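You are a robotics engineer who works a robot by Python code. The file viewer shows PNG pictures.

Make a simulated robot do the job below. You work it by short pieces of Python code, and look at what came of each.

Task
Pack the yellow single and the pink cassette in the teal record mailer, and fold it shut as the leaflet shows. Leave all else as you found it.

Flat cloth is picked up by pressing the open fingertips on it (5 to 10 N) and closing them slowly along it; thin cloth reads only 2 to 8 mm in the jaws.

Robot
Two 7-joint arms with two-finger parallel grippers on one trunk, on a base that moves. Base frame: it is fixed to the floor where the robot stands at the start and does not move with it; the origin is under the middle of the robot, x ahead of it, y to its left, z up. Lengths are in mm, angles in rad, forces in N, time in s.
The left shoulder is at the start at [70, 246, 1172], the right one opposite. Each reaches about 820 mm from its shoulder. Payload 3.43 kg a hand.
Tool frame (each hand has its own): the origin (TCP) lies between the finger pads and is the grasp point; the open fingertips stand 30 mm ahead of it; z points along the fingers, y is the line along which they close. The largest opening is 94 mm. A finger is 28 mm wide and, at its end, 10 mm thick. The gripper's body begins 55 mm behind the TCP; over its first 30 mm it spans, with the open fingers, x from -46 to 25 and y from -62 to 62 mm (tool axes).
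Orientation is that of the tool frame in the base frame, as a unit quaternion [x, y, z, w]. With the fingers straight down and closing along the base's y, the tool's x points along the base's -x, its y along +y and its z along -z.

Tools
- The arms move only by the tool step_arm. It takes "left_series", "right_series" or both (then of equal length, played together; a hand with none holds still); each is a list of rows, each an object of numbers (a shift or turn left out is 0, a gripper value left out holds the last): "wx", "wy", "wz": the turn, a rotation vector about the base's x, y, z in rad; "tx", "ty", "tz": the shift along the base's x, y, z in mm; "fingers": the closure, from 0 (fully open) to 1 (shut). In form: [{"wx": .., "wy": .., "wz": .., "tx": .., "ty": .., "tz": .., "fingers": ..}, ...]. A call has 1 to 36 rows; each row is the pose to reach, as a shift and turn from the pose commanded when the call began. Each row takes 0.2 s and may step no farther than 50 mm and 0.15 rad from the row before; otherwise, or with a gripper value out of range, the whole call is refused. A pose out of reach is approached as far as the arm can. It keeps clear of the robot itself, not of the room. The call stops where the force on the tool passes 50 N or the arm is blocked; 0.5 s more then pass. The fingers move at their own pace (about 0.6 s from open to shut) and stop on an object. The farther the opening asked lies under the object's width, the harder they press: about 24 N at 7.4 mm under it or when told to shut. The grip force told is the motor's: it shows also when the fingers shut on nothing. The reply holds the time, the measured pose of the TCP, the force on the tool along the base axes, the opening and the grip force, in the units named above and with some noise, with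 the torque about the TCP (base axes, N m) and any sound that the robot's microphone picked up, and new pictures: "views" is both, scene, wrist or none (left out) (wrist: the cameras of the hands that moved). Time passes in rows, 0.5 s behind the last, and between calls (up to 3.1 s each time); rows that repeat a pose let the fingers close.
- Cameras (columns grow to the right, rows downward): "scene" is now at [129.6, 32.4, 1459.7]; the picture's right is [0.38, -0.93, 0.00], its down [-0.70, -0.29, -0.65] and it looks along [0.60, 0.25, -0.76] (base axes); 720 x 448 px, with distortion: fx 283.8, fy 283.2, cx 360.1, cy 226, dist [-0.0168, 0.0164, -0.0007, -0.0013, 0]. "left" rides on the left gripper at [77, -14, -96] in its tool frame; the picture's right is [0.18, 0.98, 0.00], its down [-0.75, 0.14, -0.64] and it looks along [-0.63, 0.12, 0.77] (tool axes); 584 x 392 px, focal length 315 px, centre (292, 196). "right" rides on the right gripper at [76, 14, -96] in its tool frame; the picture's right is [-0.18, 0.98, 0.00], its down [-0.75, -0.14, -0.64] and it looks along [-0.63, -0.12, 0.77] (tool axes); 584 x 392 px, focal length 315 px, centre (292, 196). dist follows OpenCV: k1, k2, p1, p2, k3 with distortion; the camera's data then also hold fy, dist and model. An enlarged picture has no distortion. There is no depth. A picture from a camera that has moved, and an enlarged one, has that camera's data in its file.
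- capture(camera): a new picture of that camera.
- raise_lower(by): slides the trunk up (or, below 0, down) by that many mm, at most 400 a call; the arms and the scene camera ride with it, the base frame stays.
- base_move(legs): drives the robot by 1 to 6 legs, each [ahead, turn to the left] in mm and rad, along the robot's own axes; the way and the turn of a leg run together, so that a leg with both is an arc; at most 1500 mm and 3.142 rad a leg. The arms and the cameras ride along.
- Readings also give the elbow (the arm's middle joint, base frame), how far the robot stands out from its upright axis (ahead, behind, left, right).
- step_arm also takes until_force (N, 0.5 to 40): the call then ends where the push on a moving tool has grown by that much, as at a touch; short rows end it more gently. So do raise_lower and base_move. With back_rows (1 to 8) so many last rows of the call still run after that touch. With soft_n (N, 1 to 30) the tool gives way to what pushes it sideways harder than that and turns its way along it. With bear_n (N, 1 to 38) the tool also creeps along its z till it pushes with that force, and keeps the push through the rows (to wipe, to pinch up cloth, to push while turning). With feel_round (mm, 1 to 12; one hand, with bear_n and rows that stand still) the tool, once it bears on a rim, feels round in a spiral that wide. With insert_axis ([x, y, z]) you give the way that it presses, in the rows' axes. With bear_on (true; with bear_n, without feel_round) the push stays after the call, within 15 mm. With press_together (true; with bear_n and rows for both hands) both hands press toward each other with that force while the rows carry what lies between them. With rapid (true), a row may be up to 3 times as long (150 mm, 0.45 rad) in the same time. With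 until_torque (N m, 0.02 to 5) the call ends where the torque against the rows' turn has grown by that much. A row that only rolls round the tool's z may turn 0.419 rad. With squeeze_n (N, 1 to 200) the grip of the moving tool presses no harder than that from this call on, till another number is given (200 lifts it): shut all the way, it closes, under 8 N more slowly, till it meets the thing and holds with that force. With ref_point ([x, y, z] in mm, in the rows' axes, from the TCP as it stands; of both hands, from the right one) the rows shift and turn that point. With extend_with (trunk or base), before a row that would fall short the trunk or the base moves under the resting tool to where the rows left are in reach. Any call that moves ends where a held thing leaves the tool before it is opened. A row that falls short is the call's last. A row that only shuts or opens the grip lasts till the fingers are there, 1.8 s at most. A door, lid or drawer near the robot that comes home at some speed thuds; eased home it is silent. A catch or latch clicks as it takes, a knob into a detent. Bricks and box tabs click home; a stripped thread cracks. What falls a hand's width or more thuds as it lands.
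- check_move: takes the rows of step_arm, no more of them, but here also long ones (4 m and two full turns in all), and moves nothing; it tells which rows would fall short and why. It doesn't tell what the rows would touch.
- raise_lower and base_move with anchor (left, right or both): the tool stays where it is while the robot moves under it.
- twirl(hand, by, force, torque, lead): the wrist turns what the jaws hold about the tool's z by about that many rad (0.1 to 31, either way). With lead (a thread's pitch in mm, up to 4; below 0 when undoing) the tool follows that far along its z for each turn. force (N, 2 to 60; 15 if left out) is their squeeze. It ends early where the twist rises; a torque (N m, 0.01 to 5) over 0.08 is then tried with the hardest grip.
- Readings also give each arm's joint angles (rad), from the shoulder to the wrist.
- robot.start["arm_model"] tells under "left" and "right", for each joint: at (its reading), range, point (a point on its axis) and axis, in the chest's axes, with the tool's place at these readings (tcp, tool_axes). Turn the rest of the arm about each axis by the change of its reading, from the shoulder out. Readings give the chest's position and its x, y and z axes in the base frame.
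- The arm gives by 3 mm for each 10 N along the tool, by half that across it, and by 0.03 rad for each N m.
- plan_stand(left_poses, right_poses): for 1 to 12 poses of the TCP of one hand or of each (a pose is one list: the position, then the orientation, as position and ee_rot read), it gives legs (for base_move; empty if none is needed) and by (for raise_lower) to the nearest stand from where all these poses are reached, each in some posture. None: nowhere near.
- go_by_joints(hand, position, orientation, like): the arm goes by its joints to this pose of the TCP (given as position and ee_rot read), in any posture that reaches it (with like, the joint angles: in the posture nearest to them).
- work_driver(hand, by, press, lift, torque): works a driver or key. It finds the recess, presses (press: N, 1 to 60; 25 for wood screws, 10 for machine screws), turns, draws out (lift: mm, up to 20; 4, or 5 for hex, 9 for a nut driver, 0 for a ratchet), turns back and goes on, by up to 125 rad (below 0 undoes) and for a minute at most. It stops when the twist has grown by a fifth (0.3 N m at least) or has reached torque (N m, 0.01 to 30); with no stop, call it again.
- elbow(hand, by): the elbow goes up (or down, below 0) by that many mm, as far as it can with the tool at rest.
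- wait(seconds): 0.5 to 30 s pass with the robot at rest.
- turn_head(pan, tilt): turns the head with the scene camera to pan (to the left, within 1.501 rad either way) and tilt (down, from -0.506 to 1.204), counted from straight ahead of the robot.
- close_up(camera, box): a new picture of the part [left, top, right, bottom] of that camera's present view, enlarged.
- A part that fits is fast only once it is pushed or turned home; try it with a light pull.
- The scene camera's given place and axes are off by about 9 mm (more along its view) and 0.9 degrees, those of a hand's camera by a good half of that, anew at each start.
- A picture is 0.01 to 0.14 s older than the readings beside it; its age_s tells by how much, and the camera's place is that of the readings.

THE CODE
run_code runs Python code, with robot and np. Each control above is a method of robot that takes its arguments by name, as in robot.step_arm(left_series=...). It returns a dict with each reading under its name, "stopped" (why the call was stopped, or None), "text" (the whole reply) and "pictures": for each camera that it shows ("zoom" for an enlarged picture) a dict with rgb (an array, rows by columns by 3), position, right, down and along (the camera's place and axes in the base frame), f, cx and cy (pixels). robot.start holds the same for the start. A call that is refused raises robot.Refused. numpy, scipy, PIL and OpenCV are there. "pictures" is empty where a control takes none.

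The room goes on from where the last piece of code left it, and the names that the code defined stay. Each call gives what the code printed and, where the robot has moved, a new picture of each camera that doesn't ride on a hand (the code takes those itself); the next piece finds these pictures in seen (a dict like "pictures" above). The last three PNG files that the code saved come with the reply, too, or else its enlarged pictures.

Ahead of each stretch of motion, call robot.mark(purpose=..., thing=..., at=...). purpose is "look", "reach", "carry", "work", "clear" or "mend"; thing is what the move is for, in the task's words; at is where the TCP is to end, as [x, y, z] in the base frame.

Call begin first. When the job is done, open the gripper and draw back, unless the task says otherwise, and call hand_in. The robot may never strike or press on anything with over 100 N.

Request:
begin()

```text
The code runs in /workdir/runs/start0.
clock: 0.0
left_position: [399.9, 293.4, 1062.2]
left_ee_rot: [0.0, 1.0, 0.0, 0.0]
left_wrist_force: [-0.2, 0.0, 0.4]
left_torque: [0.01, -0.01, 0.02]
left_width: 93.9
left_grasp_force: 0.1
left_joint angles: [2.953, -0.281, -0.265, 2.182, 0.691, -1.038, -0.211]
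left_elbow: [148.9, 172.8, 1442.1]
right_position: [355.0, -60.1, 1094.7]
right_ee_rot: [0.0, 1.0, -0.001, 0.0]
right_wrist_force: [0.0, -0.1, -0.2]
right_torque: [-0.02, -0.03, -0.01]
right_width: 94.1
right_grasp_force: 0.1
right_joint angles: [2.428, 0.534, 1.131, 2.124, 1.785, 1.527, -2.262]
right_elbow: [252.3, -374.5, 1364.5]
trunk travel left (down, up): [-752.0, 88.0]
robot x, y, heading: [2.2, -1.0, -0.001]
stands out: [454.0, 272.0, 355.0, 442.0]
chest position: [-0.2, -0.0, 1172.6]
chest axes: [[1.0, 0.0, -0.0001], [0.0, 1.0, 0.0], [0.0001, 0.0, 1.0]]
head pan, tilt: [0.387, 0.862]
at 0 s; pictures: scene
```

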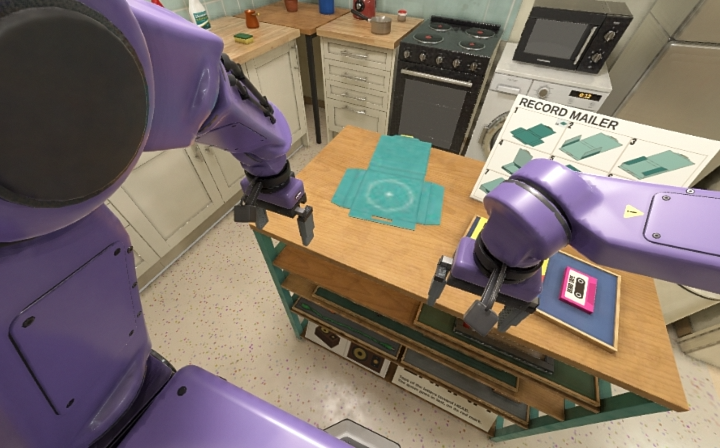

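```python
import json
print({k:(v if k not in('pictures','arm_model','text') else '...') for k,v in robot.start.items()})
print(robot.start['arm_model'])
p=robot.start['pictures']['scene']
print({k:v for k,v in p.items() if k!='rgb'})
from PIL import Image
def save(r,name,key=None):
    pic=r['pictures'][key] if key else list(r['pictures'].values())[0]
    Image.fromarray(pic['rgb']).save(name); return pic
z1=save(robot.close_up(camera='scene',box=[460,85,720,247]),'a.png')
z2=save(robot.close_up(camera='scene',box=[310,120,490,240]),'b.png')
print({k:v for k,v in z2.items() if k!='rgb'}, z2['rgb'].shape)
r=save(robot.capture(camera='right'),'c.png')
```

```text
{'stopped': None, 'text': '...', 'clock': 0.0, 'left_position': [399.9, 293.4, 1062.2], 'left_ee_rot': [0.0, 1.0, 0.0, 0.0], 'left_wrist_force': [-0.2, 0.0, 0.4], 'left_torque': [0.01, -0.01, 0.02], 'left_width': 93.9, 'left_grasp_force': 0.1, 'left_joint angles': [2.953, -0.281, -0.265, 2.182, 0.691, -1.038, -0.211], 'left_elbow': [148.9, 172.8, 1442.1], 'right_position': [355.0, -60.1, 1094.7], 'right_ee_rot': [0.0, 1.0, -0.001, 0.0], 'right_wrist_force': [0.0, -0.1, -0.2], 'right_torque': [-0.02, -0.03, -0.01], 'right_width': 94.1, 'right_grasp_force': 0.1, 'right_joint angles': [2.428, 0.534, 1.131, 2.124, 1.785, 1.527, -2.262], 'right_elbow': [252.3, -374.5, 1364.5], 'trunk travel left (down, up)': [-752.0, 88.0], 'robot x, y, heading': [2.2, -1.0, -0.001], 'stands out': [454.0, 272.0, 355.0, 442.0], 'chest position': [-0.2, -0.0, 1172.6], 'chest axes': [[1.0, 0.0, -0.0001], [0.0, 1.0, 0.0], [0.0001, 0.0, 1.0]], 'head pan, tilt': [0.387, 0.862], 'pictures': '...', 'arm_model': '...'}
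{'left': {'at': [2.95362, -0.28082, -0.26477, 2.18131, 0.69132, -1.03882, -0.21066], 'range': [[-1.15192, 2.96706], [-0.40143, 2.56563], [-2.56563, 2.56563], [0.03491, 2.51327], [-2.86234, 2.86234], [-2.86234, 2.86234], [-3.00197, 3.00197]], 'point': [[69.9, 177.1, 0.1], [69.9, 246.3, 0.1], [85.5, 222.2, 82.1], [150.3, 173.5, 270.2], [244.4, 210.1, 223.8], [400.2, 293.1, 80.4], [400.2, 293.1, 25.4]], 'axis': [[0.0, -1.0, 0.0], [-0.9824, 0.0, 0.1867], [-0.1794, 0.2772, -0.9439], [-0.2072, 0.9273, 0.3117], [-0.6851, -0.3649, 0.6304], [0.1811, -0.8469, 0.4999], [-0.0001, -0.0003, 1.0]], 'slides': [False, False, False, False, False, False, False], 'tcp': [400.2, 293.1, -109.6], 'tool_axes': [[-1.0, -0.0001, -0.0001], [-0.0001, 1.0, 0.0003], [0.0001, 0.0003, -1.0]]}, 'right': {'at': [2.42793, 0.53442, 1.1315, 2.12476, 1.786, 1.52664, -2.26125], 'range': [[-1.15192, 2.96706], [-0.40143, 2.56563], [-2.56563, 2.56563], [0.03491, 2.51327], [-2.86234, 2.86234], [-2.86234, 2.86234], [-3.00197, 3.00197]], 'point': [[69.9, -177.1, 0.1], [69.9, -246.3, 0.1], [118.8, -290.5, 56.6], [251.5, -370.7, 190.5], [300.4, -271.8, 177.8], [353.6, -60.2, 113.5], [353.6, -60.2, 58.5]], 'axis': [[0.0, -1.0, 0.0], [0.756, 0.0, -0.6546], [0.5633, -0.5093, 0.6506], [-0.5424, 0.366, 0.7562], [0.2337, 0.9303, -0.2827], [-0.666, 0.5528, -0.5008], [0.0013, 0.0004, -1.0]], 'slides': [False, False, False, False, False, False, False], 'tcp': [353.8, -60.1, -76.5], 'tool_axes': [[-1.0, 0.0016, -0.0013], [0.0016, 1.0, 0.0004], [0.0013, 0.0004, -1.0]]}}
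{'position': array([ 129.6,   32.4, 1459.7]), 'right': array([ 0.3776, -0.926 ,  0.    ]), 'down': array([-0.7031, -0.2867, -0.6507]), 'along': array([ 0.6025,  0.2457, -0.7593]), 'f': 283.8, 'cx': 360.1, 'cy': 226.0, 'fy': 283.2, 'dist': array([-0.0168,  0.0164, -0.0007, -0.0013,  0.    ]), 'model': 'radial', 'age_s': 0.022}
{'position': array([ 129.6,   32.4, 1459.7]), 'right': array([ 0.3776, -0.926 ,  0.    ]), 'down': array([-0.7031, -0.2867, -0.6507]), 'along': array([ 0.6025,  0.2457, -0.7593]), 'f': 1057.4, 'cx': 210.0, 'cy': 397.2, 'age_s': 0.022} (450, 720, 3)
at 0 s; pictures: a.png, b.png, c.png
```

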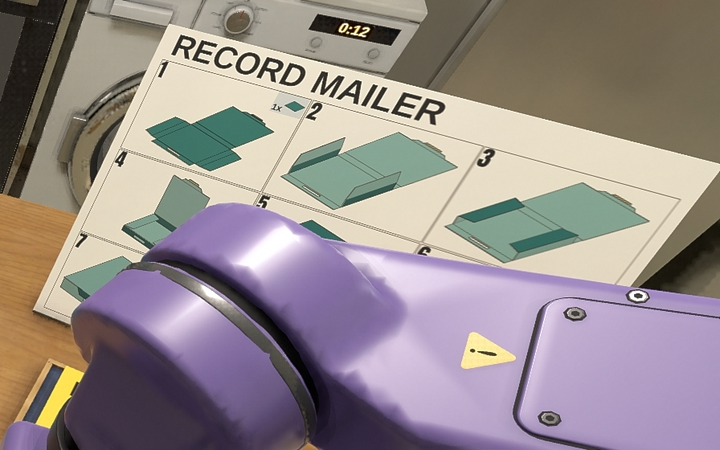

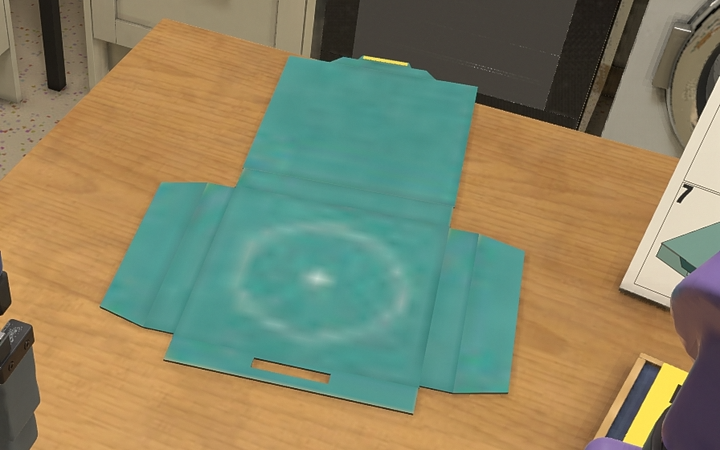

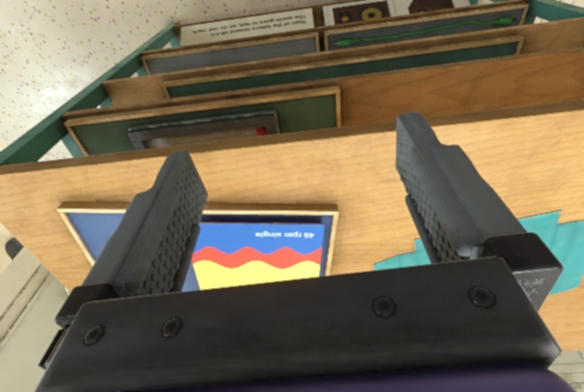

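```python
import cv2, pickle
def info(p): return {k:(np.round(v,4).tolist() if isinstance(v,np.ndarray) else v) for k,v in p.items() if k!='rgb'}
L0=save(robot.capture(camera='left'),'a.png'); print(info(L0))
R0=r; print(info(R0))
z3=save(robot.close_up(camera='scene',box=[440,200,680,350]),'b.png'); print(info(z3))
z4=save(robot.close_up(camera='scene',box=[280,270,560,445]),'c.png'); print(info(z4))
```

```text
{'position': [323.9, 279.3, 1159.3], 'right': [-0.1847, 0.9828, -0.0001], 'down': [0.7533, 0.1416, 0.6422], 'along': [0.6312, 0.1185, -0.7666], 'f': 315.2, 'cx': 292.0, 'cy': 196.0, 'age_s': 0.038}
{'position': [277.2, -46.1, 1190.9], 'right': [0.1847, 0.9828, 0.0009], 'down': [0.7526, -0.1421, 0.643], 'along': [0.6321, -0.118, -0.7659], 'f': 315.2, 'cx': 292.0, 'cy': 196.0, 'age_s': 0.039}
{'position': [129.6, 32.4, 1459.7], 'right': [0.3776, -0.926, 0.0], 'down': [-0.7031, -0.2867, -0.6507], 'along': [0.6025, 0.2457, -0.7593], 'f': 844.3, 'cx': -234.6, 'cy': 77.5, 'age_s': 0.022}
{'position': [129.6, 32.4, 1459.7], 'right': [0.3776, -0.926, 0.0], 'down': [-0.7031, -0.2867, -0.6507], 'along': [0.6025, 0.2457, -0.7593], 'f': 722.8, 'cx': 205.7, 'cy': -112.5, 'age_s': 0.022}
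at 0 s; pictures: a.png, b.png, c.png
```

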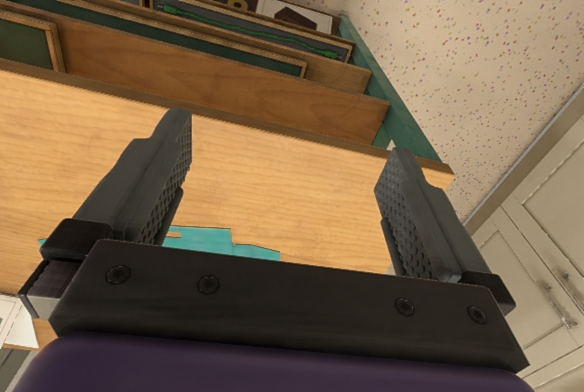

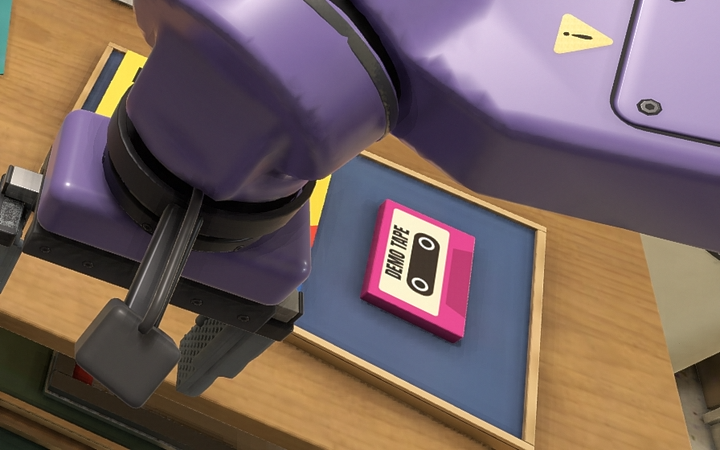

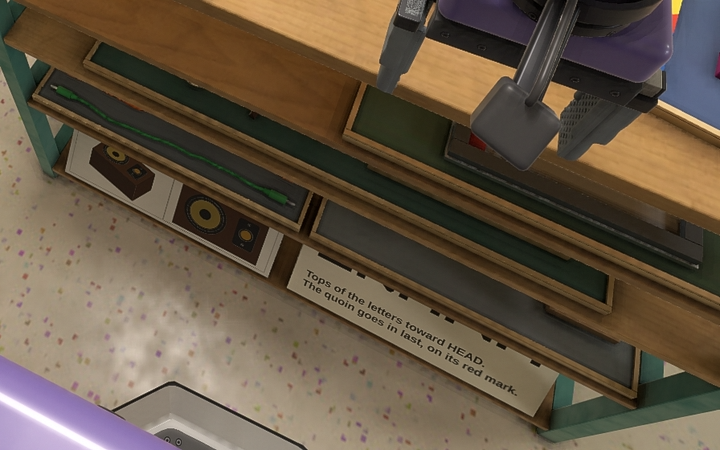

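```python
zl=save(robot.close_up(camera='left',box=[150,190,300,290]),'a.png'); print(info(zl))
zr=save(robot.close_up(camera='right',box=[290,180,584,320]),'b.png'); print(info(zr))
zr2=save(robot.close_up(camera='right',box=[40,170,360,310]),'c.png'); print(info(zr2))
```

```text
{'position': [323.9, 279.3, 1159.3], 'right': [-0.1847, 0.9828, -0.0001], 'down': [0.7533, 0.1416, 0.6422], 'along': [0.6312, 0.1185, -0.7666], 'f': 1227.1, 'cx': 552.9, 'cy': 24.7, 'age_s': 0.038}
{'position': [277.2, -46.1, 1190.9], 'right': [0.1847, 0.9828, 0.0009], 'down': [0.7526, -0.1421, 0.643], 'along': [0.6321, -0.118, -0.7659], 'f': 626.1, 'cx': 4.0, 'cy': 88.7, 'age_s': 0.039}
{'position': [277.2, -46.1, 1190.9], 'right': [0.1847, 0.9828, 0.0009], 'down': [0.7526, -0.1421, 0.643], 'along': [0.6321, -0.118, -0.7659], 'f': 575.2, 'cx': 459.9, 'cy': 115.7, 'age_s': 0.039}
at 0 s; pictures: a.png, b.png, c.png
```

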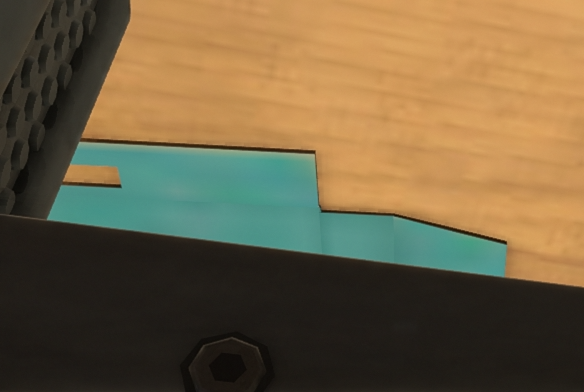

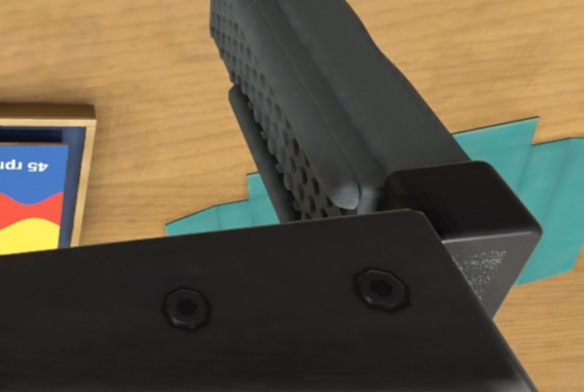

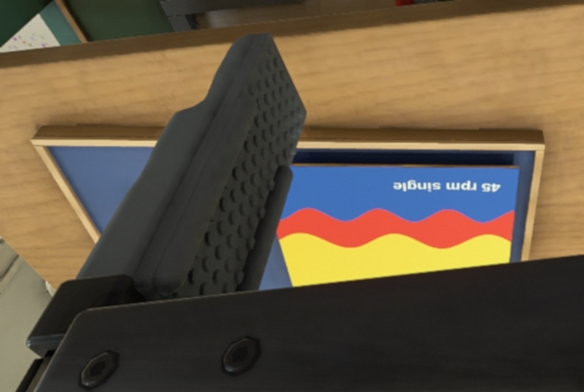

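```python
def ray(p,u,v):
    if 'dist' in p and p.get('dist') is not None:
        K=np.array([[p['f'],0,p['cx']],[0,p.get('fy',p['f']),p['cy']],[0,0,1.]])
        x,y=cv2.undistortPoints(np.array([[[u,v]]],float),K,np.array(p['dist'],float))[0,0]
    else:
        x,y=(u-p['cx'])/p['f'],(v-p['cy'])/p['f']
    d=np.array(p['along'])+x*np.array(p['right'])+y*np.array(p['down'])
    return np.array(p['position'],float),d/np.linalg.norm(d)
def onz(p,u,v,z):
    o,d=ray(p,u,v); return o+d*(z-o[2])/d[2]
def tri(*obs):
    A=np.zeros((3,3));b=np.zeros(3);rs=[]
    for p,u,v in obs:
        o,d=ray(p,u,v);M=np.eye(3)-np.outer(d,d);A+=M;b+=M@o;rs.append((o,M))
    X=np.linalg.solve(A,b)
    return np.round(X,1),[round(float(np.linalg.norm(M@(X-o))),1) for o,M in rs]
def proj(p,X):
    X=np.atleast_2d(np.array(X,float))-p['position']
    x=X@p['right']/(X@p['along']);y=X@p['down']/(X@p['along'])
    if p.get('dist') is not None:
        k1,k2,p1,p2,k3=p['dist'];r2=x*x+y*y;s=1+k1*r2+k2*r2*r2
        x,y=x*s+2*p1*x*y+p2*(r2+2*x*x),y*s+p1*(r2+2*y*y)+2*p2*x*y
    return np.c_[x*p['f']+p['cx'],y*p.get('fy',p['f'])+p['cy']]
np.set_printoptions(suppress=True,precision=2,linewidth=150)
print('FL',tri((z2,164,359),(zl,315,153),(zr,539,118)))
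print('FL',tri((zl,315,153),(zr,539,118)),tri((z2,164,359),(zl,315,153)))
print('flapL',tri((z2,100,306),(zl,507,243)))
print('FR',tri((z2,414,412),(zr,247,175)))
print('flapR',tri((z2,508,392),(zr,165,225)))
print('tray FR',tri((z3,533,446),(zr2,31,141)))
```

```text
FL (array([618.1, 258.9, 881.4]), [9.8, 2.7, 7.3])
FL (array([624.9, 256.2, 879.1]), [1.5, 1.5]) (array([594.7, 257.8, 902.8]), [1.9, 1.9])
flapL (array([618.4, 319.8, 909.7]), [0.7, 0.7])
FR (array([650. ,  74.7, 869.5]), [9.5, 9.5])
flapR (array([676.9,  12.7, 887.2]), [10.8, 10.8])
tray FR (array([ 438.8, -313.3,  960. ]), [2.8, 2.8])
at 0 s; pictures: none, as the robot has not moved
```

```python
from scipy.spatial.transform import Rotation as Rot, Slerp
state={k:v for k,v in robot.start.items()}
def upd(r):
    for k,v in r.items():
        if k not in('pictures',): state[k]=v
    return r
def brief(r,hands=('left','right')):
    print('t',r.get('clock'),'stopped',r.get('stopped'))
    for h in hands:
        if h+'_position' in r:
            print(h,r[h+'_position'],r[h+'_ee_rot'],'F',r.get(h+'_wrist_force'),'T',r.get(h+'_torque'),'w',r.get(h+'_width'),'g',r.get(h+'_grasp_force'),'\n   q',r.get(h+'_joint angles'),'elb',r.get(h+'_elbow'))
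n=10
rows=[dict(tx=-45*s,ty=-370*s,tz=-20*s) for s in (1-np.cos(np.linspace(0,np.pi,14)[1:]))/2]
print(robot.check_move(right_series=rows)['text'])
robot.mark(purpose='look',thing='leaflet',at=[310,-430,1075])
r=upd(robot.step_arm(right_series=rows)); print(r['text'])
```

```text
right hand would fall short: row 8, 9, 10, 11, 12, 13 (row 8: joint 7 at its end (1 is at the shoulder); short by 16.0 mm and 0.0 rad; another posture of the arm reaches the last pose; with extend_with the robot looks for a place from which the rows are in reach)
clock: 2.2
left_position: [400.2, 293.8, 1061.9]
left_ee_rot: [0.0, 1.0, 0.0, 0.0]
left_wrist_force: [-0.1, -0.2, -0.7]
left_torque: [0.02, -0.02, 0.01]
left_width: 93.9
left_grasp_force: 0.0
left_joint angles: [2.957, -0.281, -0.265, 2.18, 0.691, -1.044, -0.208]
left_elbow: [150.7, 173.6, 1440.3]
right_position: [326.0, -292.5, 1082.1]
right_ee_rot: [0.001, 1.0, 0.001, 0.001]
right_wrist_force: [-1.0, 0.2, -0.3]
right_torque: [-0.03, 0.01, 0.01]
right_width: 94.1
right_grasp_force: 0.0
right_joint angles: [2.761, 1.52, 0.752, 2.421, 1.101, 2.215, -3.016]
right_elbow: [99.8, -533.5, 1195.9]
right hand out of reach, approached as far as the arm can: row 8 (row 8: joint 7 at its end (1 is at the shoulder); short by 18.0 mm and 0.0 rad)
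right joints allow a turn about the tool's z of: [5.934, 0.0]
trunk travel left (down, up): [-752.0, 88.0]
robot x, y, heading: [2.2, -1.0, -0.001]
stands out: [454.0, 272.0, 356.0, 602.0]
chest position: [0.9, 1.4, 1170.3]
chest axes: [[1.0, 0.0001, -0.0003], [-0.0001, 1.0, -0.0004], [0.0003, 0.0004, 1.0]]
head pan, tilt: [0.387, 0.862]
at 2 s; pictures: scene
```

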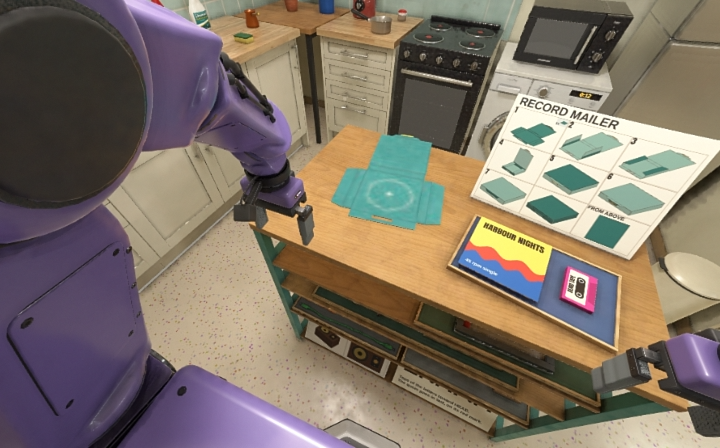

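```python
a=save(robot.close_up(camera='scene',box=[465,90,720,262]),'a.png')
a=save(robot.close_up(camera='scene',box=[470,130,610,225]),'b.png')
a=save(robot.close_up(camera='scene',box=[520,160,680,262]),'c.png')
```

```text
at 2 s; pictures: a.png, b.png, c.png
```

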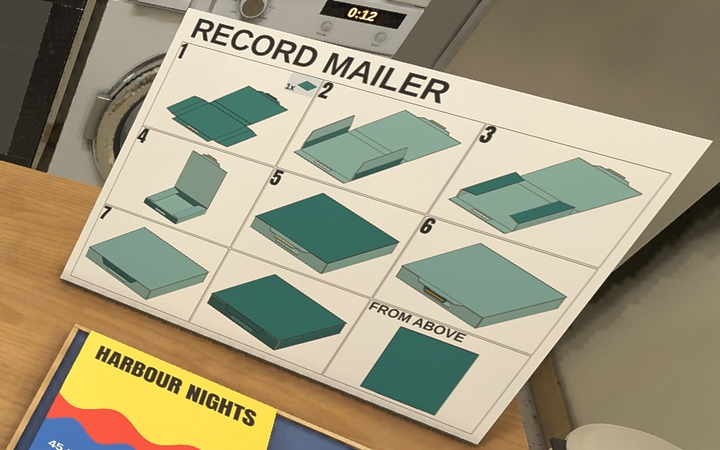

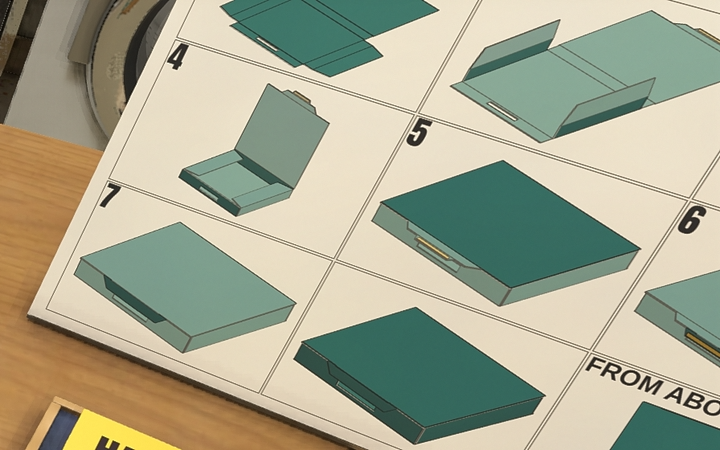

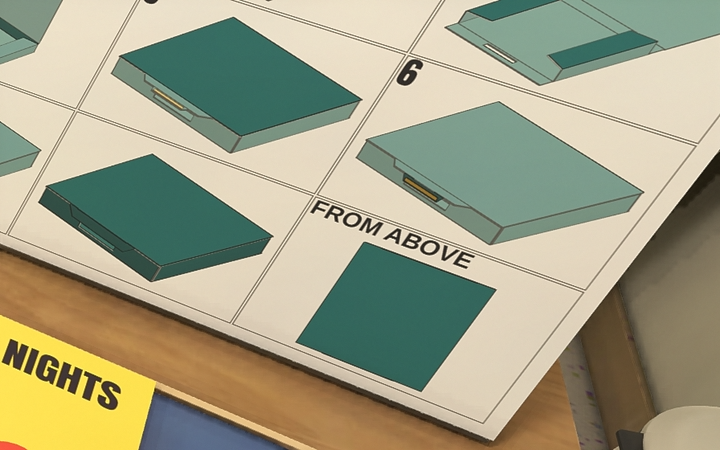

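```python
a=save(robot.close_up(camera='scene',box=[490,142,550,180]),'a.png')
a=save(robot.close_up(camera='scene',box=[538,158,602,198]),'b.png')
a=save(robot.close_up(camera='scene',box=[595,178,665,222]),'c.png')
```

```text
at 2 s; pictures: a.png, b.png, c.png
```

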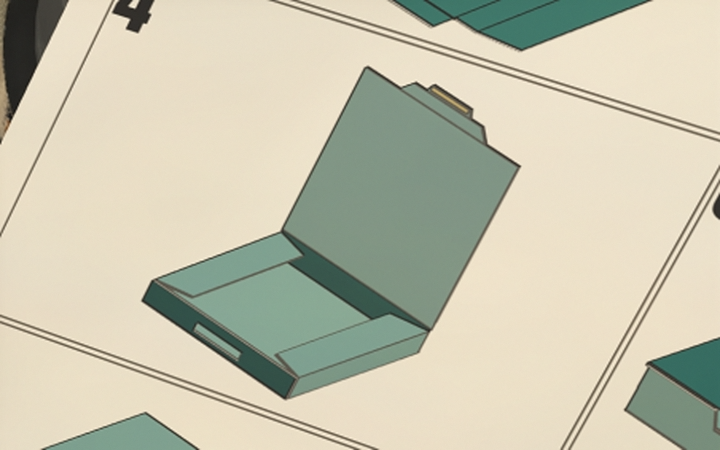

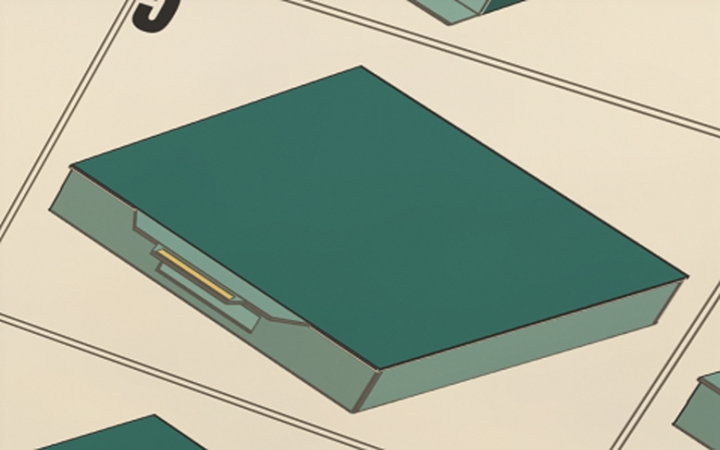

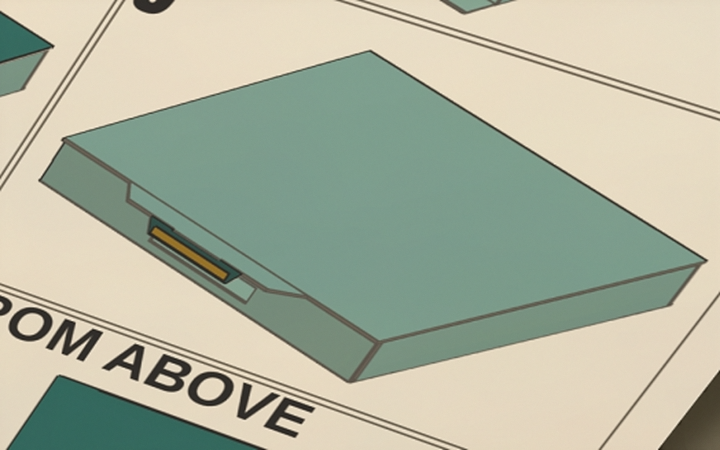

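```python
a=save(robot.close_up(camera='scene',box=[475,172,535,210]),'a.png')
a=save(robot.close_up(camera='scene',box=[522,190,582,228]),'b.png')
a=save(robot.close_up(camera='scene',box=[555,115,700,190]),'c.png')
```

```text
at 2 s; pictures: a.png, b.png, c.png
```

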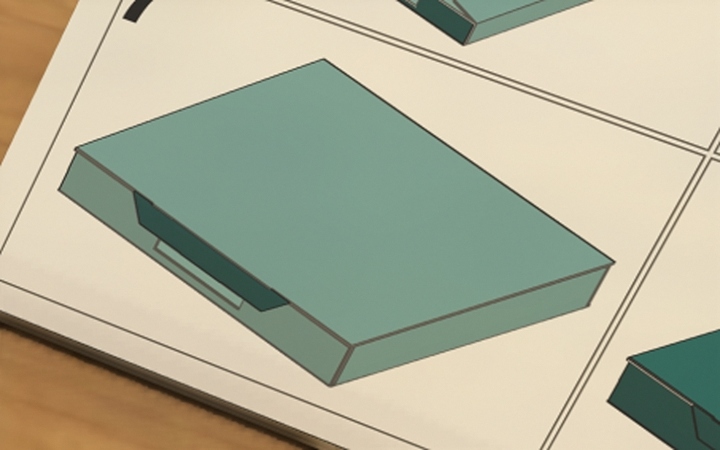

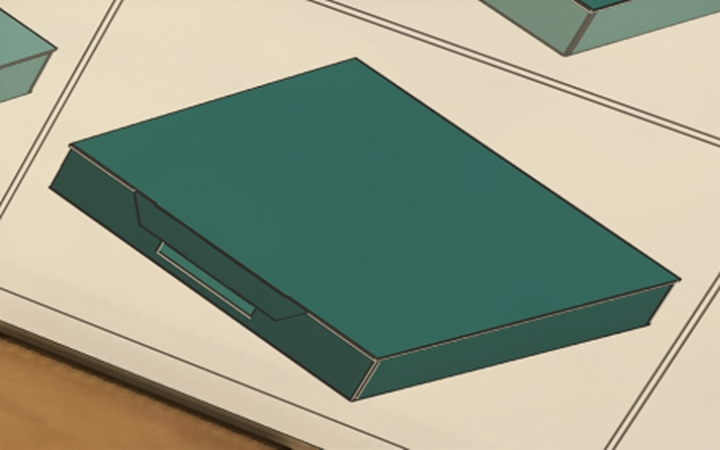

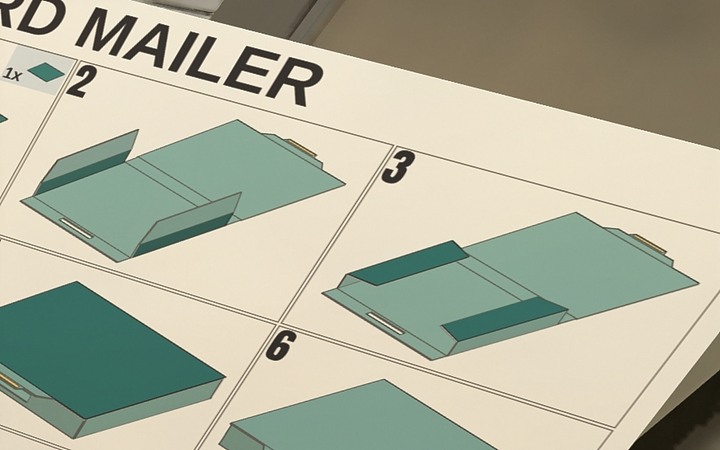

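```python
m1=save(robot.close_up(camera='scene',box=[325,160,450,238]),'a.png')
m2=save(robot.close_up(camera='scene',box=[355,125,445,181]),'b.png')
t1=save(robot.close_up(camera='scene',box=[435,205,635,355]),'c.png')
for p in (m1,m2,t1): print(info(p))
```

```text
{'position': [129.9, 33.0, 1458.2], 'right': [0.3777, -0.9259, 0.0003], 'down': [-0.7032, -0.2871, -0.6504], 'along': [0.6023, 0.2455, -0.7596], 'f': 1628.3, 'cx': 201.8, 'cy': 380.4, 'age_s': 0.048}
{'position': [129.9, 33.0, 1458.2], 'right': [0.3777, -0.9259, 0.0003], 'down': [-0.7032, -0.2871, -0.6504], 'along': [0.6023, 0.2455, -0.7596], 'f': 2260.8, 'cx': 40.7, 'cy': 808.9, 'age_s': 0.048}
{'position': [129.9, 33.0, 1458.2], 'right': [0.3777, -0.9259, 0.0003], 'down': [-0.7032, -0.2871, -0.6504], 'along': [0.6023, 0.2455, -0.7596], 'f': 844.3, 'cx': -162.7, 'cy': 62.5, 'age_s': 0.048}
at 2 s; pictures: a.png, b.png, c.png
```

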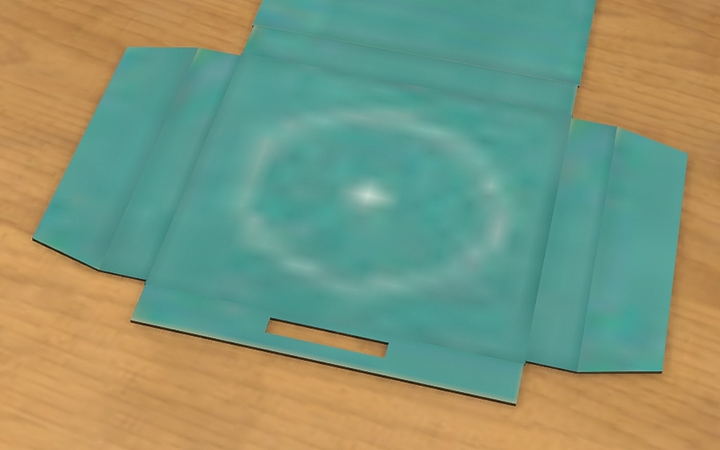

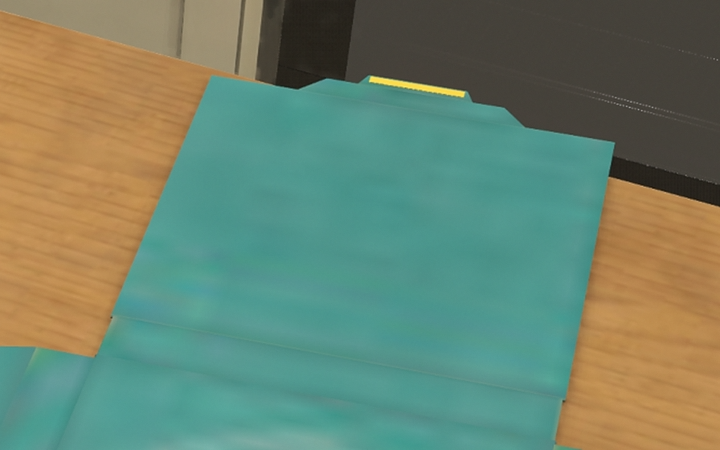

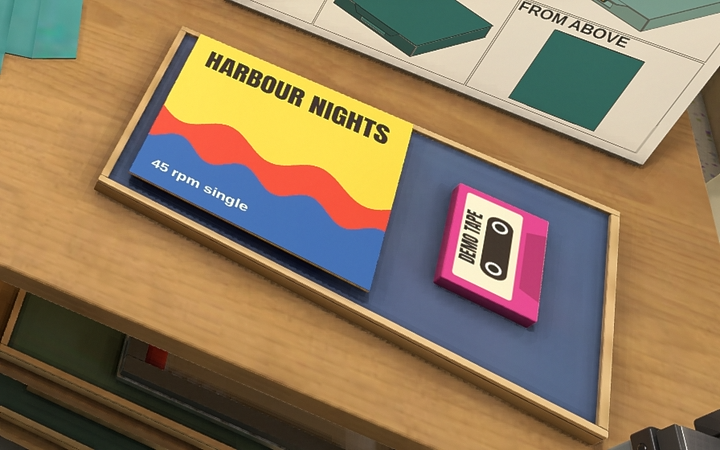

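```python
R1=save(robot.capture(camera='right'),'a.png'); print(info(R1))
R1z=save(robot.close_up(camera='right',box=[180,150,480,351]),'b.png')
S1=seen['scene']; print(info(S1))
```

```text
{'position': [248.7, -280.2, 1177.0], 'right': [0.1849, 0.9827, 0.0033], 'down': [0.7524, -0.1437, 0.6428], 'along': [0.6322, -0.1165, -0.7661], 'f': 315.2, 'cx': 292.0, 'cy': 196.0, 'age_s': 0.032}
{'position': [129.9, 33.0, 1458.2], 'right': [0.3777, -0.9259, 0.0003], 'down': [-0.7032, -0.2871, -0.6504], 'along': [0.6023, 0.2455, -0.7596], 'f': 283.8, 'cx': 360.1, 'cy': 226.0, 'fy': 283.2, 'dist': [-0.0168, 0.0164, -0.0007, -0.0013, 0.0], 'model': 'radial', 'age_s': 0.048}
at 2 s; pictures: a.png, b.png
```

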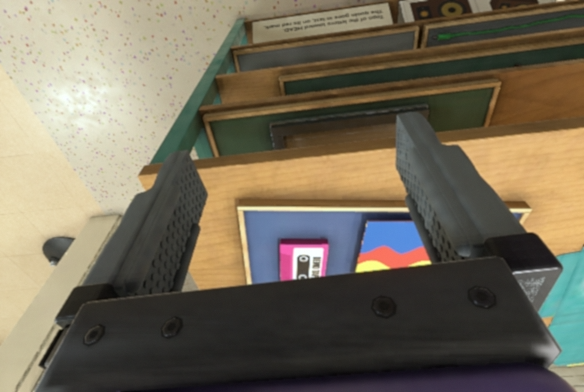

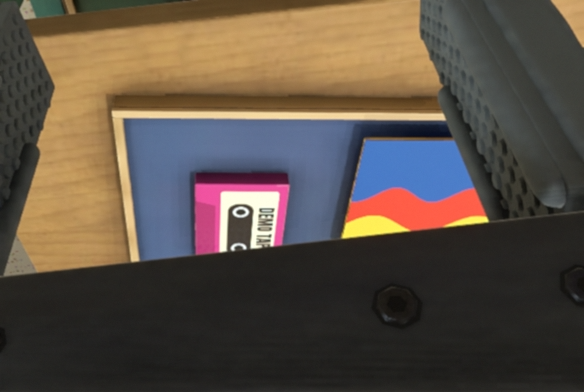

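```python
R1a=save(robot.close_up(camera='right',box=[225,190,375,291]),'a.png')
R1b=save(robot.close_up(camera='right',box=[484,180,584,247]),'b.png')
t2=save(robot.close_up(camera='scene',box=[520,255,630,355]),'c.png')
```

```text
at 2 s; pictures: a.png, b.png, c.png
```

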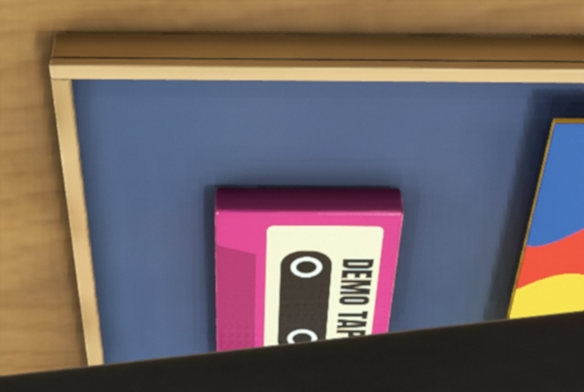

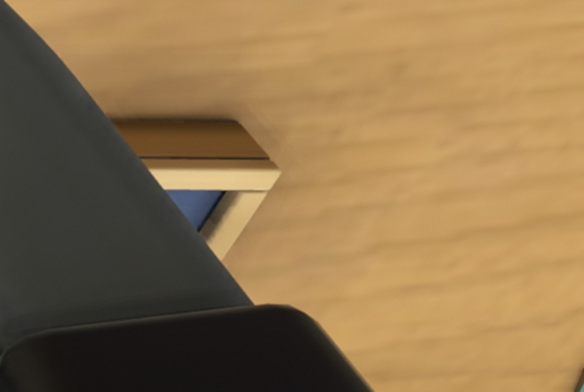

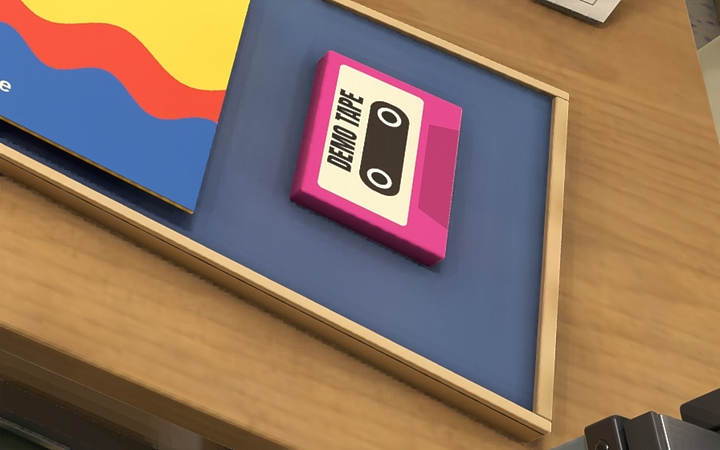

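```python
t3=save(robot.close_up(camera='scene',box=[440,210,565,310]),'a.png')
t4=save(robot.close_up(camera='scene',box=[640,360,720,430]),'b.png')
R1c=save(robot.close_up(camera='right',box=[120,140,220,207]),'c.png')
```

```text
at 2 s; pictures: a.png, b.png, c.png
```

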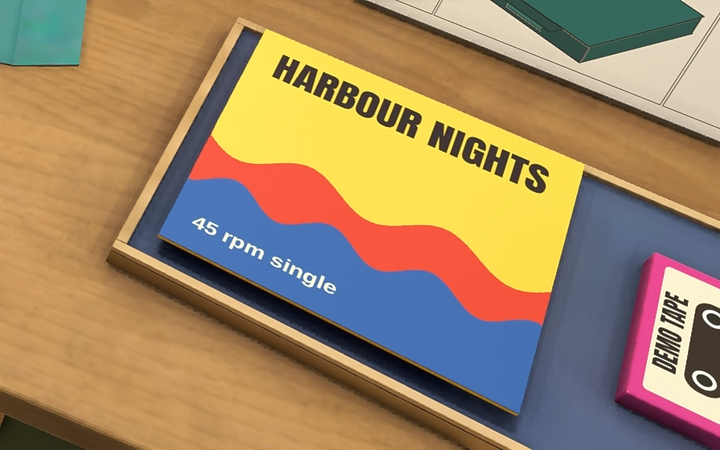

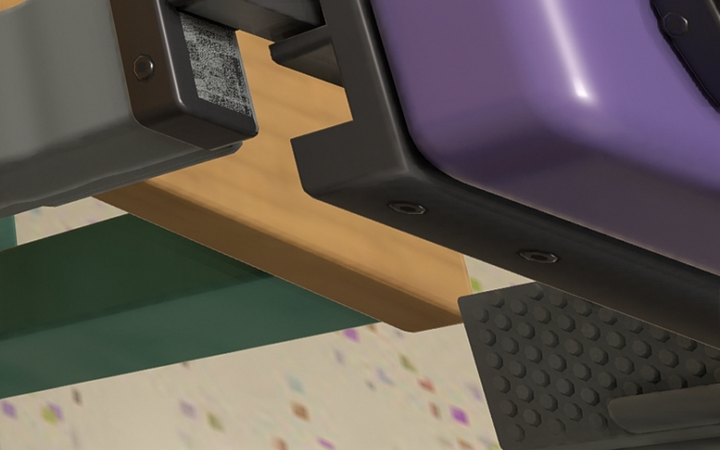

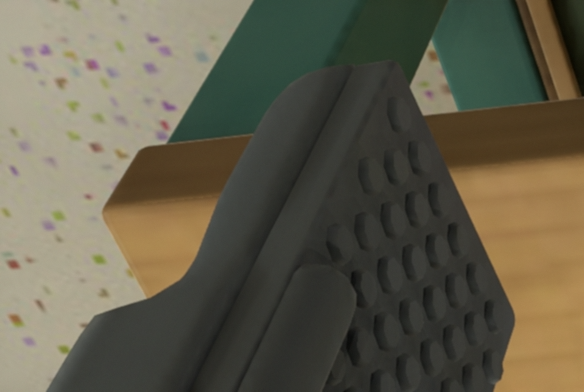

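```python
from scipy.optimize import least_squares
OBS=[] # cam,pic,u,v,id
def ob(cam,p,u,v,i): OBS.append((cam,{k:v_ for k,v_ in p.items() if k!='rgb'},u,v,i))
ob('s',z2,164,359,'mFL');ob('l',zl,315,153,'mFL');ob('r',zr,539,118,'mFL');ob('s',m1,131,320,'mFL')
ob('s',m1,33,238,'fLF');ob('l',zl,507,243,'fLF')
ob('s',m1,146,279,'bFL');ob('l',zl,321,211,'bFL');ob('r',zr,532,146,'bFL')
ob('s',m1,516,403,'mFR');ob('r',zr,247,175,'mFR')
ob('s',m1,661,371,'fRF');ob('r',zr,165,225,'fRF')
ob('s',m1,265,333,'slotLf');ob('l',zl,118,166,'slotLf')
ob('s',t2,551,431,'tFR');ob('r',zr2,31,141,'tFR');ob('r',R1a,49,66,'tFR')
ob('s',t3,111,247,'tFL');ob('r',zr2,545,145,'tFL');ob('r',zr,96,120,'tFL');ob('r',R1b,281,171,'tFL')
ob('s',t3,518,413,'sFR');ob('r',R1a,556,123,'sFR')
ob('s',t3,158,235,'sFL');ob('r',zr2,519,168,'sFL');ob('r',zr,67,146,'sFL')
ob('s',t2,445,257,'cFR');ob('r',R1a,216,210,'cFR')
ob('s',t2,299,189,'cFL');ob('r',R1a,403,212,'cFL')
GROUP={'mFL':'m','fLF':'m','bFL':'m','mFR':'m','fRF':'m','slotLf':'m','tFR':'t','tFL':'t','sFR':'s','sFL':'s','cFR':'c','cFL':'c'}
for i,(p,u,v) in dict(fLB=(m1,127,47),fRB=(m1,687,154),lBL=(m2,212,76),lBR=(m2,614,143),bFR=(m1,526,361),bBL=(m1,240,55),bBR=(m1,572,118)).items():
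    ob('s',p,u,v,i);GROUP[i]='m'
for i,(p,u,v) in dict(sBL=(t3,266,29),sBR=(t3,584,165)).items():
    ob('s',p,u,v,i);GROUP[i]='s'
ERR={c:np.zeros(6) for c in 'slr'}
def corr(p,cam,e=None):
    e=ERR[cam] if e is None else e
    M=np.c_[p['right'],p['down'],p['along']]
    U,_,Vt=np.linalg.svd(M);M=U@Vt
    M2=M@Rot.from_rotvec(e[3:]).as_matrix()
    q=dict(p);q['position']=np.array(p['position'])+M@e[:3];q['right'],q['down'],q['along']=M2.T
    return q
def ba(extra=None,show=True):
    ids=sorted({o[4] for o in OBS});gs=sorted(set(GROUP.values()))
    X0=[]
    for i in ids:
        o=[o for o in OBS if o[4]==i][0];X0+=list(onz(o[1],o[2],o[3],890))
    x0=np.r_[np.zeros(18),X0,[890]*len(gs)]
    def un(x): return {c:x[6*k:6*k+6] for k,c in enumerate('slr')},{i:x[18+3*k:21+3*k] for k,i in enumerate(ids)},dict(zip(gs,x[18+3*len(ids):]))
    def f(x):
        E,P,Z=un(x);res=[]
        for cam,p,u,v,i in OBS:
            res+=list((proj(corr(p,cam,E[cam]),P[i])[0]-[u,v])/(p['f']*0.002))
        for c in 'slr':
            k=1 if c=='s' else .55
            res+=list(E[c]/(k*np.array([4.5,4.5,7,.009,.009,.009])))
        for i,g in GROUP.items():
            if i in P: res.append((P[i][2]-Z[g])/0.5)
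        if extra: res+=list(extra(P,Z,E))
        return np.array(res)
    s=least_squares(f,x0,x_scale='jac');E,P,Z=un(s.x)
    if show:
        print('cost',s.cost,'res',np.round(s.fun[:2*len(OBS)],1));print({k:np.round(v,4).tolist() for k,v in E.items()});print(Z)
        C=np.linalg.inv(s.jac.T@s.jac);print('sd z',np.sqrt(np.diag(C))[-len(gs):])
        for i in ids: print(i,P[i])
    return E,P,Z
def ex(P,Z,E):
    d=lambda a,b:np.linalg.norm(P[a]-P[b])
    return [(d('sFL','sFR')-d('sFL','sBL'))/1.,(d('sBL','sBR')-d('sFL','sFR'))/1.,(d('sFL','sBR')-d('sFR','sBL'))/1,(d('fLF','fLB')-d('fRF','fRB'))/1,(d('fLF','fRB')-d('fRF','fLB'))/1.5,(d('lBL','lBR')-d('mFL','mFR'))/4]
E,P,Z=ba(ex)
d=lambda a,b:round(np.linalg.norm(P[a]-P[b]),1)
print(d('sFL','sFR'),d('sFL','sBL'),d('cFL','cFR'),d('mFL','mFR'),d('bFL','bBL'))
```

```text
cost 6.745855799053265 res [-0.3  0.  -0.2  0.2  0.  -0.1 -0.1 -0.1 -0.2  0.1  0.  -0.1 -0.2  0.3  0.3  0.  -0.3  0.  -0.1  0.4 -0.   0.3  0.1  0.2  0.3  0.3 -0.1 -0.3 -0.1
 -0.1  0.2  0.  -0.1 -0.5  0.2  0.5  0.3 -0.5 -0.2 -0.4  0.3  0.  -0.1 -0.  -0.2  0.1  0.1  0.2  0.2 -0.1 -0.5 -0.1  0.5 -0.4 -0.4  0.2 -0.2  0.2
  0.3 -0.2  0.2 -0.2  0.2  0.1  0.2 -0.   0.1  0.  -0.1 -0.   0.  -0.  -0.  -0.   0.  -0.   0.2 -0.1  0.2 -0.1]
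{'s': [3.5413, -2.7712, -10.1449, 0.0033, 0.0158, -0.009], 'l': [-0.2189, 0.4907, -0.523, -0.0007, -0.0003, -0.0002], 'r': [1.1266, -1.8361, 2.5657, 0.0025, -0.0011, 0.0035]}
{'c': np.float64(895.3571776716918), 'm': np.float64(877.830411148532), 's': np.float64(899.4350013257784), 't': np.float64(888.5226848242318)}
sd z [3.42 4.32 3.44 2.89]
bBL [841.59 281.23 877.83]
bBR [862.74  90.36 877.83]
bFL [653.61 259.93 877.91]
bFR [675.43  68.11 877.83]
cFL [ 569.14 -289.75  895.34]
cFR [ 556.19 -352.4   895.37]
fLB [822.23 343.62 877.85]
fLF [658.44 325.32 877.85]
fRB [858.15  24.55 877.82]
fRF [694.38   5.67 877.78]
lBL [1064.6   306.43  877.83]
lBR [1085.99  115.99  877.83]
mFL [625.65 255.74 877.79]
mFR [646.77  65.75 877.82]
sBL [748.76 -95.25 899.41]
sBR [ 711.04 -274.71  899.41]
sFL [569.37 -58.08 899.51]
sFR [ 532.51 -237.71  899.42]
slotLf [643.64 191.86 877.82]
tFL [560.75 -37.33 888.56]
tFR [ 488.3  -391.    888.49]
183.4 183.2 64.0 191.2 189.2
at 2 s; pictures: none, as the robot has not moved
```

```python
a=save(robot.close_up(camera='scene',box=[225,185,325,250]),'a.png')
a=save(robot.close_up(camera='scene',box=[585,335,720,448]),'b.png')
a=save(robot.close_up(camera='left',box=[350,130,520,300]),'c.png')
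ERR.update(E)
Sc=corr(S1,'s')
for nm,(u,v) in dict(BL=(346,125),FLish=(250,223)).items(): print(nm,onz(Sc,u,v,876))
print('far edge',onz(corr(m2,'s'),0,12,876),onz(corr(m2,'s'),720,207,876))
print('front edge',onz(corr(t1,'s'),0,268,876),onz(corr(t1,'s'),385,450,876))
print('FR corner',onz(corr(R1c,'r'),103,212,876),'FL corner',onz(corr(L0,'l'),455,178,876))
print('left edge',onz(corr(z2,'s'),0,181,876),onz(corr(z2,'s'),163,20,876))
print('leaflet',onz(Sc,471,197,876),onz(Sc,629,259,876))
```

```text
BL [1074.78  459.46  876.  ]
FLish [496.17 492.59 876.  ]
far edge [1080.24  423.19  876.  ] [1057.38   60.42  876.  ]
front edge [459.55  15.96 876.  ] [ 428.92 -257.81  876.  ]
FR corner [ 429.57 -495.65  876.  ] FL corner [498.46 497.82 876.  ]
left edge [769.19 477.98 876.  ] [1079.55  454.82  876.  ]
leaflet [845.08 -60.   876.  ] [ 768.29 -469.01  876.  ]
at 2 s; pictures: a.png, b.png, c.png
```

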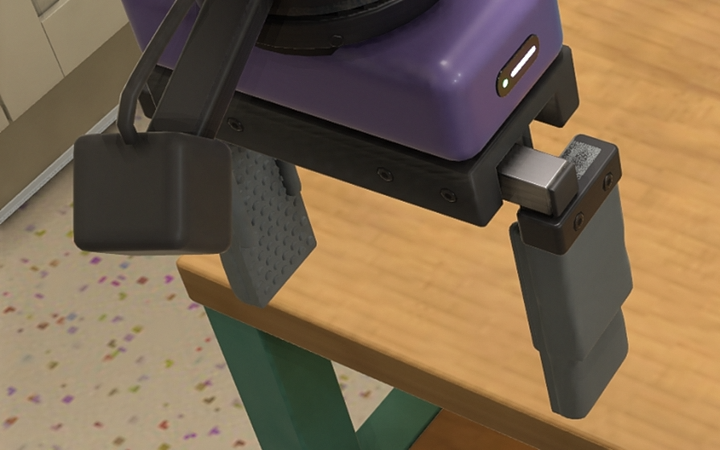

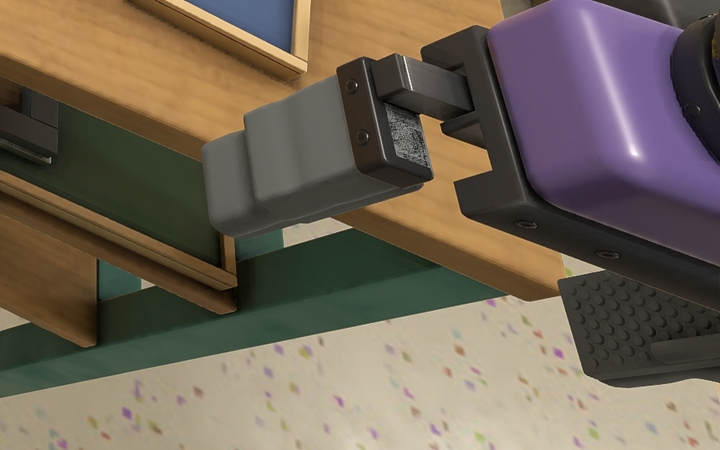

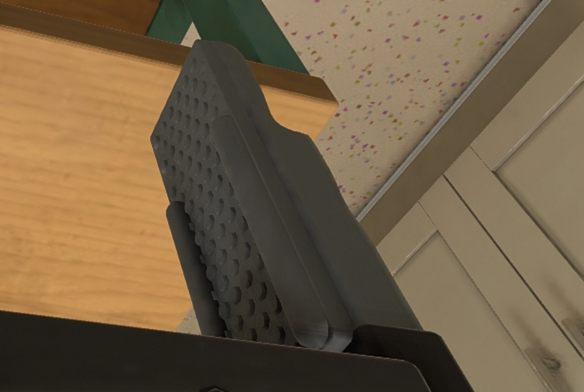

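```python
def rect(p,cam,org,ang,z,ur,vr,s=3):
    # top view: up = mailer forward (u), left = +v
    q=corr(p,cam);eu=np.array([np.cos(ang),np.sin(ang),0]);ev=np.array([-np.sin(ang),np.cos(ang),0])
    U,V=np.meshgrid(np.arange(ur[1],ur[0],-1/s),np.arange(vr[1],vr[0],-1/s),indexing='ij')
    X=np.array([org[0],org[1],z])+U[...,None]*eu+V[...,None]*ev
    uv=proj(q,X.reshape(-1,3)).reshape(U.shape+(2,)).astype(np.float32)
    im=cv2.remap(p['rgb'],uv[...,0],uv[...,1],cv2.INTER_CUBIC)
    im=np.ascontiguousarray(im)
    st=10 if s>=4 else 20
    for u in range(int(np.ceil(ur[0]/st))*st,int(ur[1]),st):
        y=int(round((ur[1]-u)*s));cv2.line(im,(0,y),(10,y),(255,255,255),1);cv2.putText(im,str(u),(12,y+4),0,.35,(255,255,255),1)
    for v in range(int(np.ceil(vr[0]/st))*st,int(vr[1]),st):
        x=int(round((vr[1]-v)*s));cv2.line(im,(x,0),(x,10),(255,255,255),1);cv2.putText(im,str(v),(x-10,22),0,.35,(255,255,255),1)
    return im
C0=(P['bFL']+P['bFR']+P['bBL']+P['bBR'])/4;A0=np.radians(6.42);print(C0)
Image.fromarray(rect(m1,'s',C0,A0,877.8,(-140,140),(-175,175),3)).save('a.png')
m3=robot.close_up(camera='scene',box=[380,124,435,158])['pictures']['zoom']
Image.fromarray(rect(m3,'s',C0,A0,877.8,(290,370),(-75,75),6)).save('b.png')
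m4=robot.close_up(camera='scene',box=[345,200,420,240])['pictures']['zoom']
Image.fromarray(rect(m4,'s',C0,A0,877.8,(-135,-75),(-105,105),5)).save('c.png')
```

```text
[758.34 174.91 877.85]
at 2 s; pictures: a.png, b.png, c.png
```

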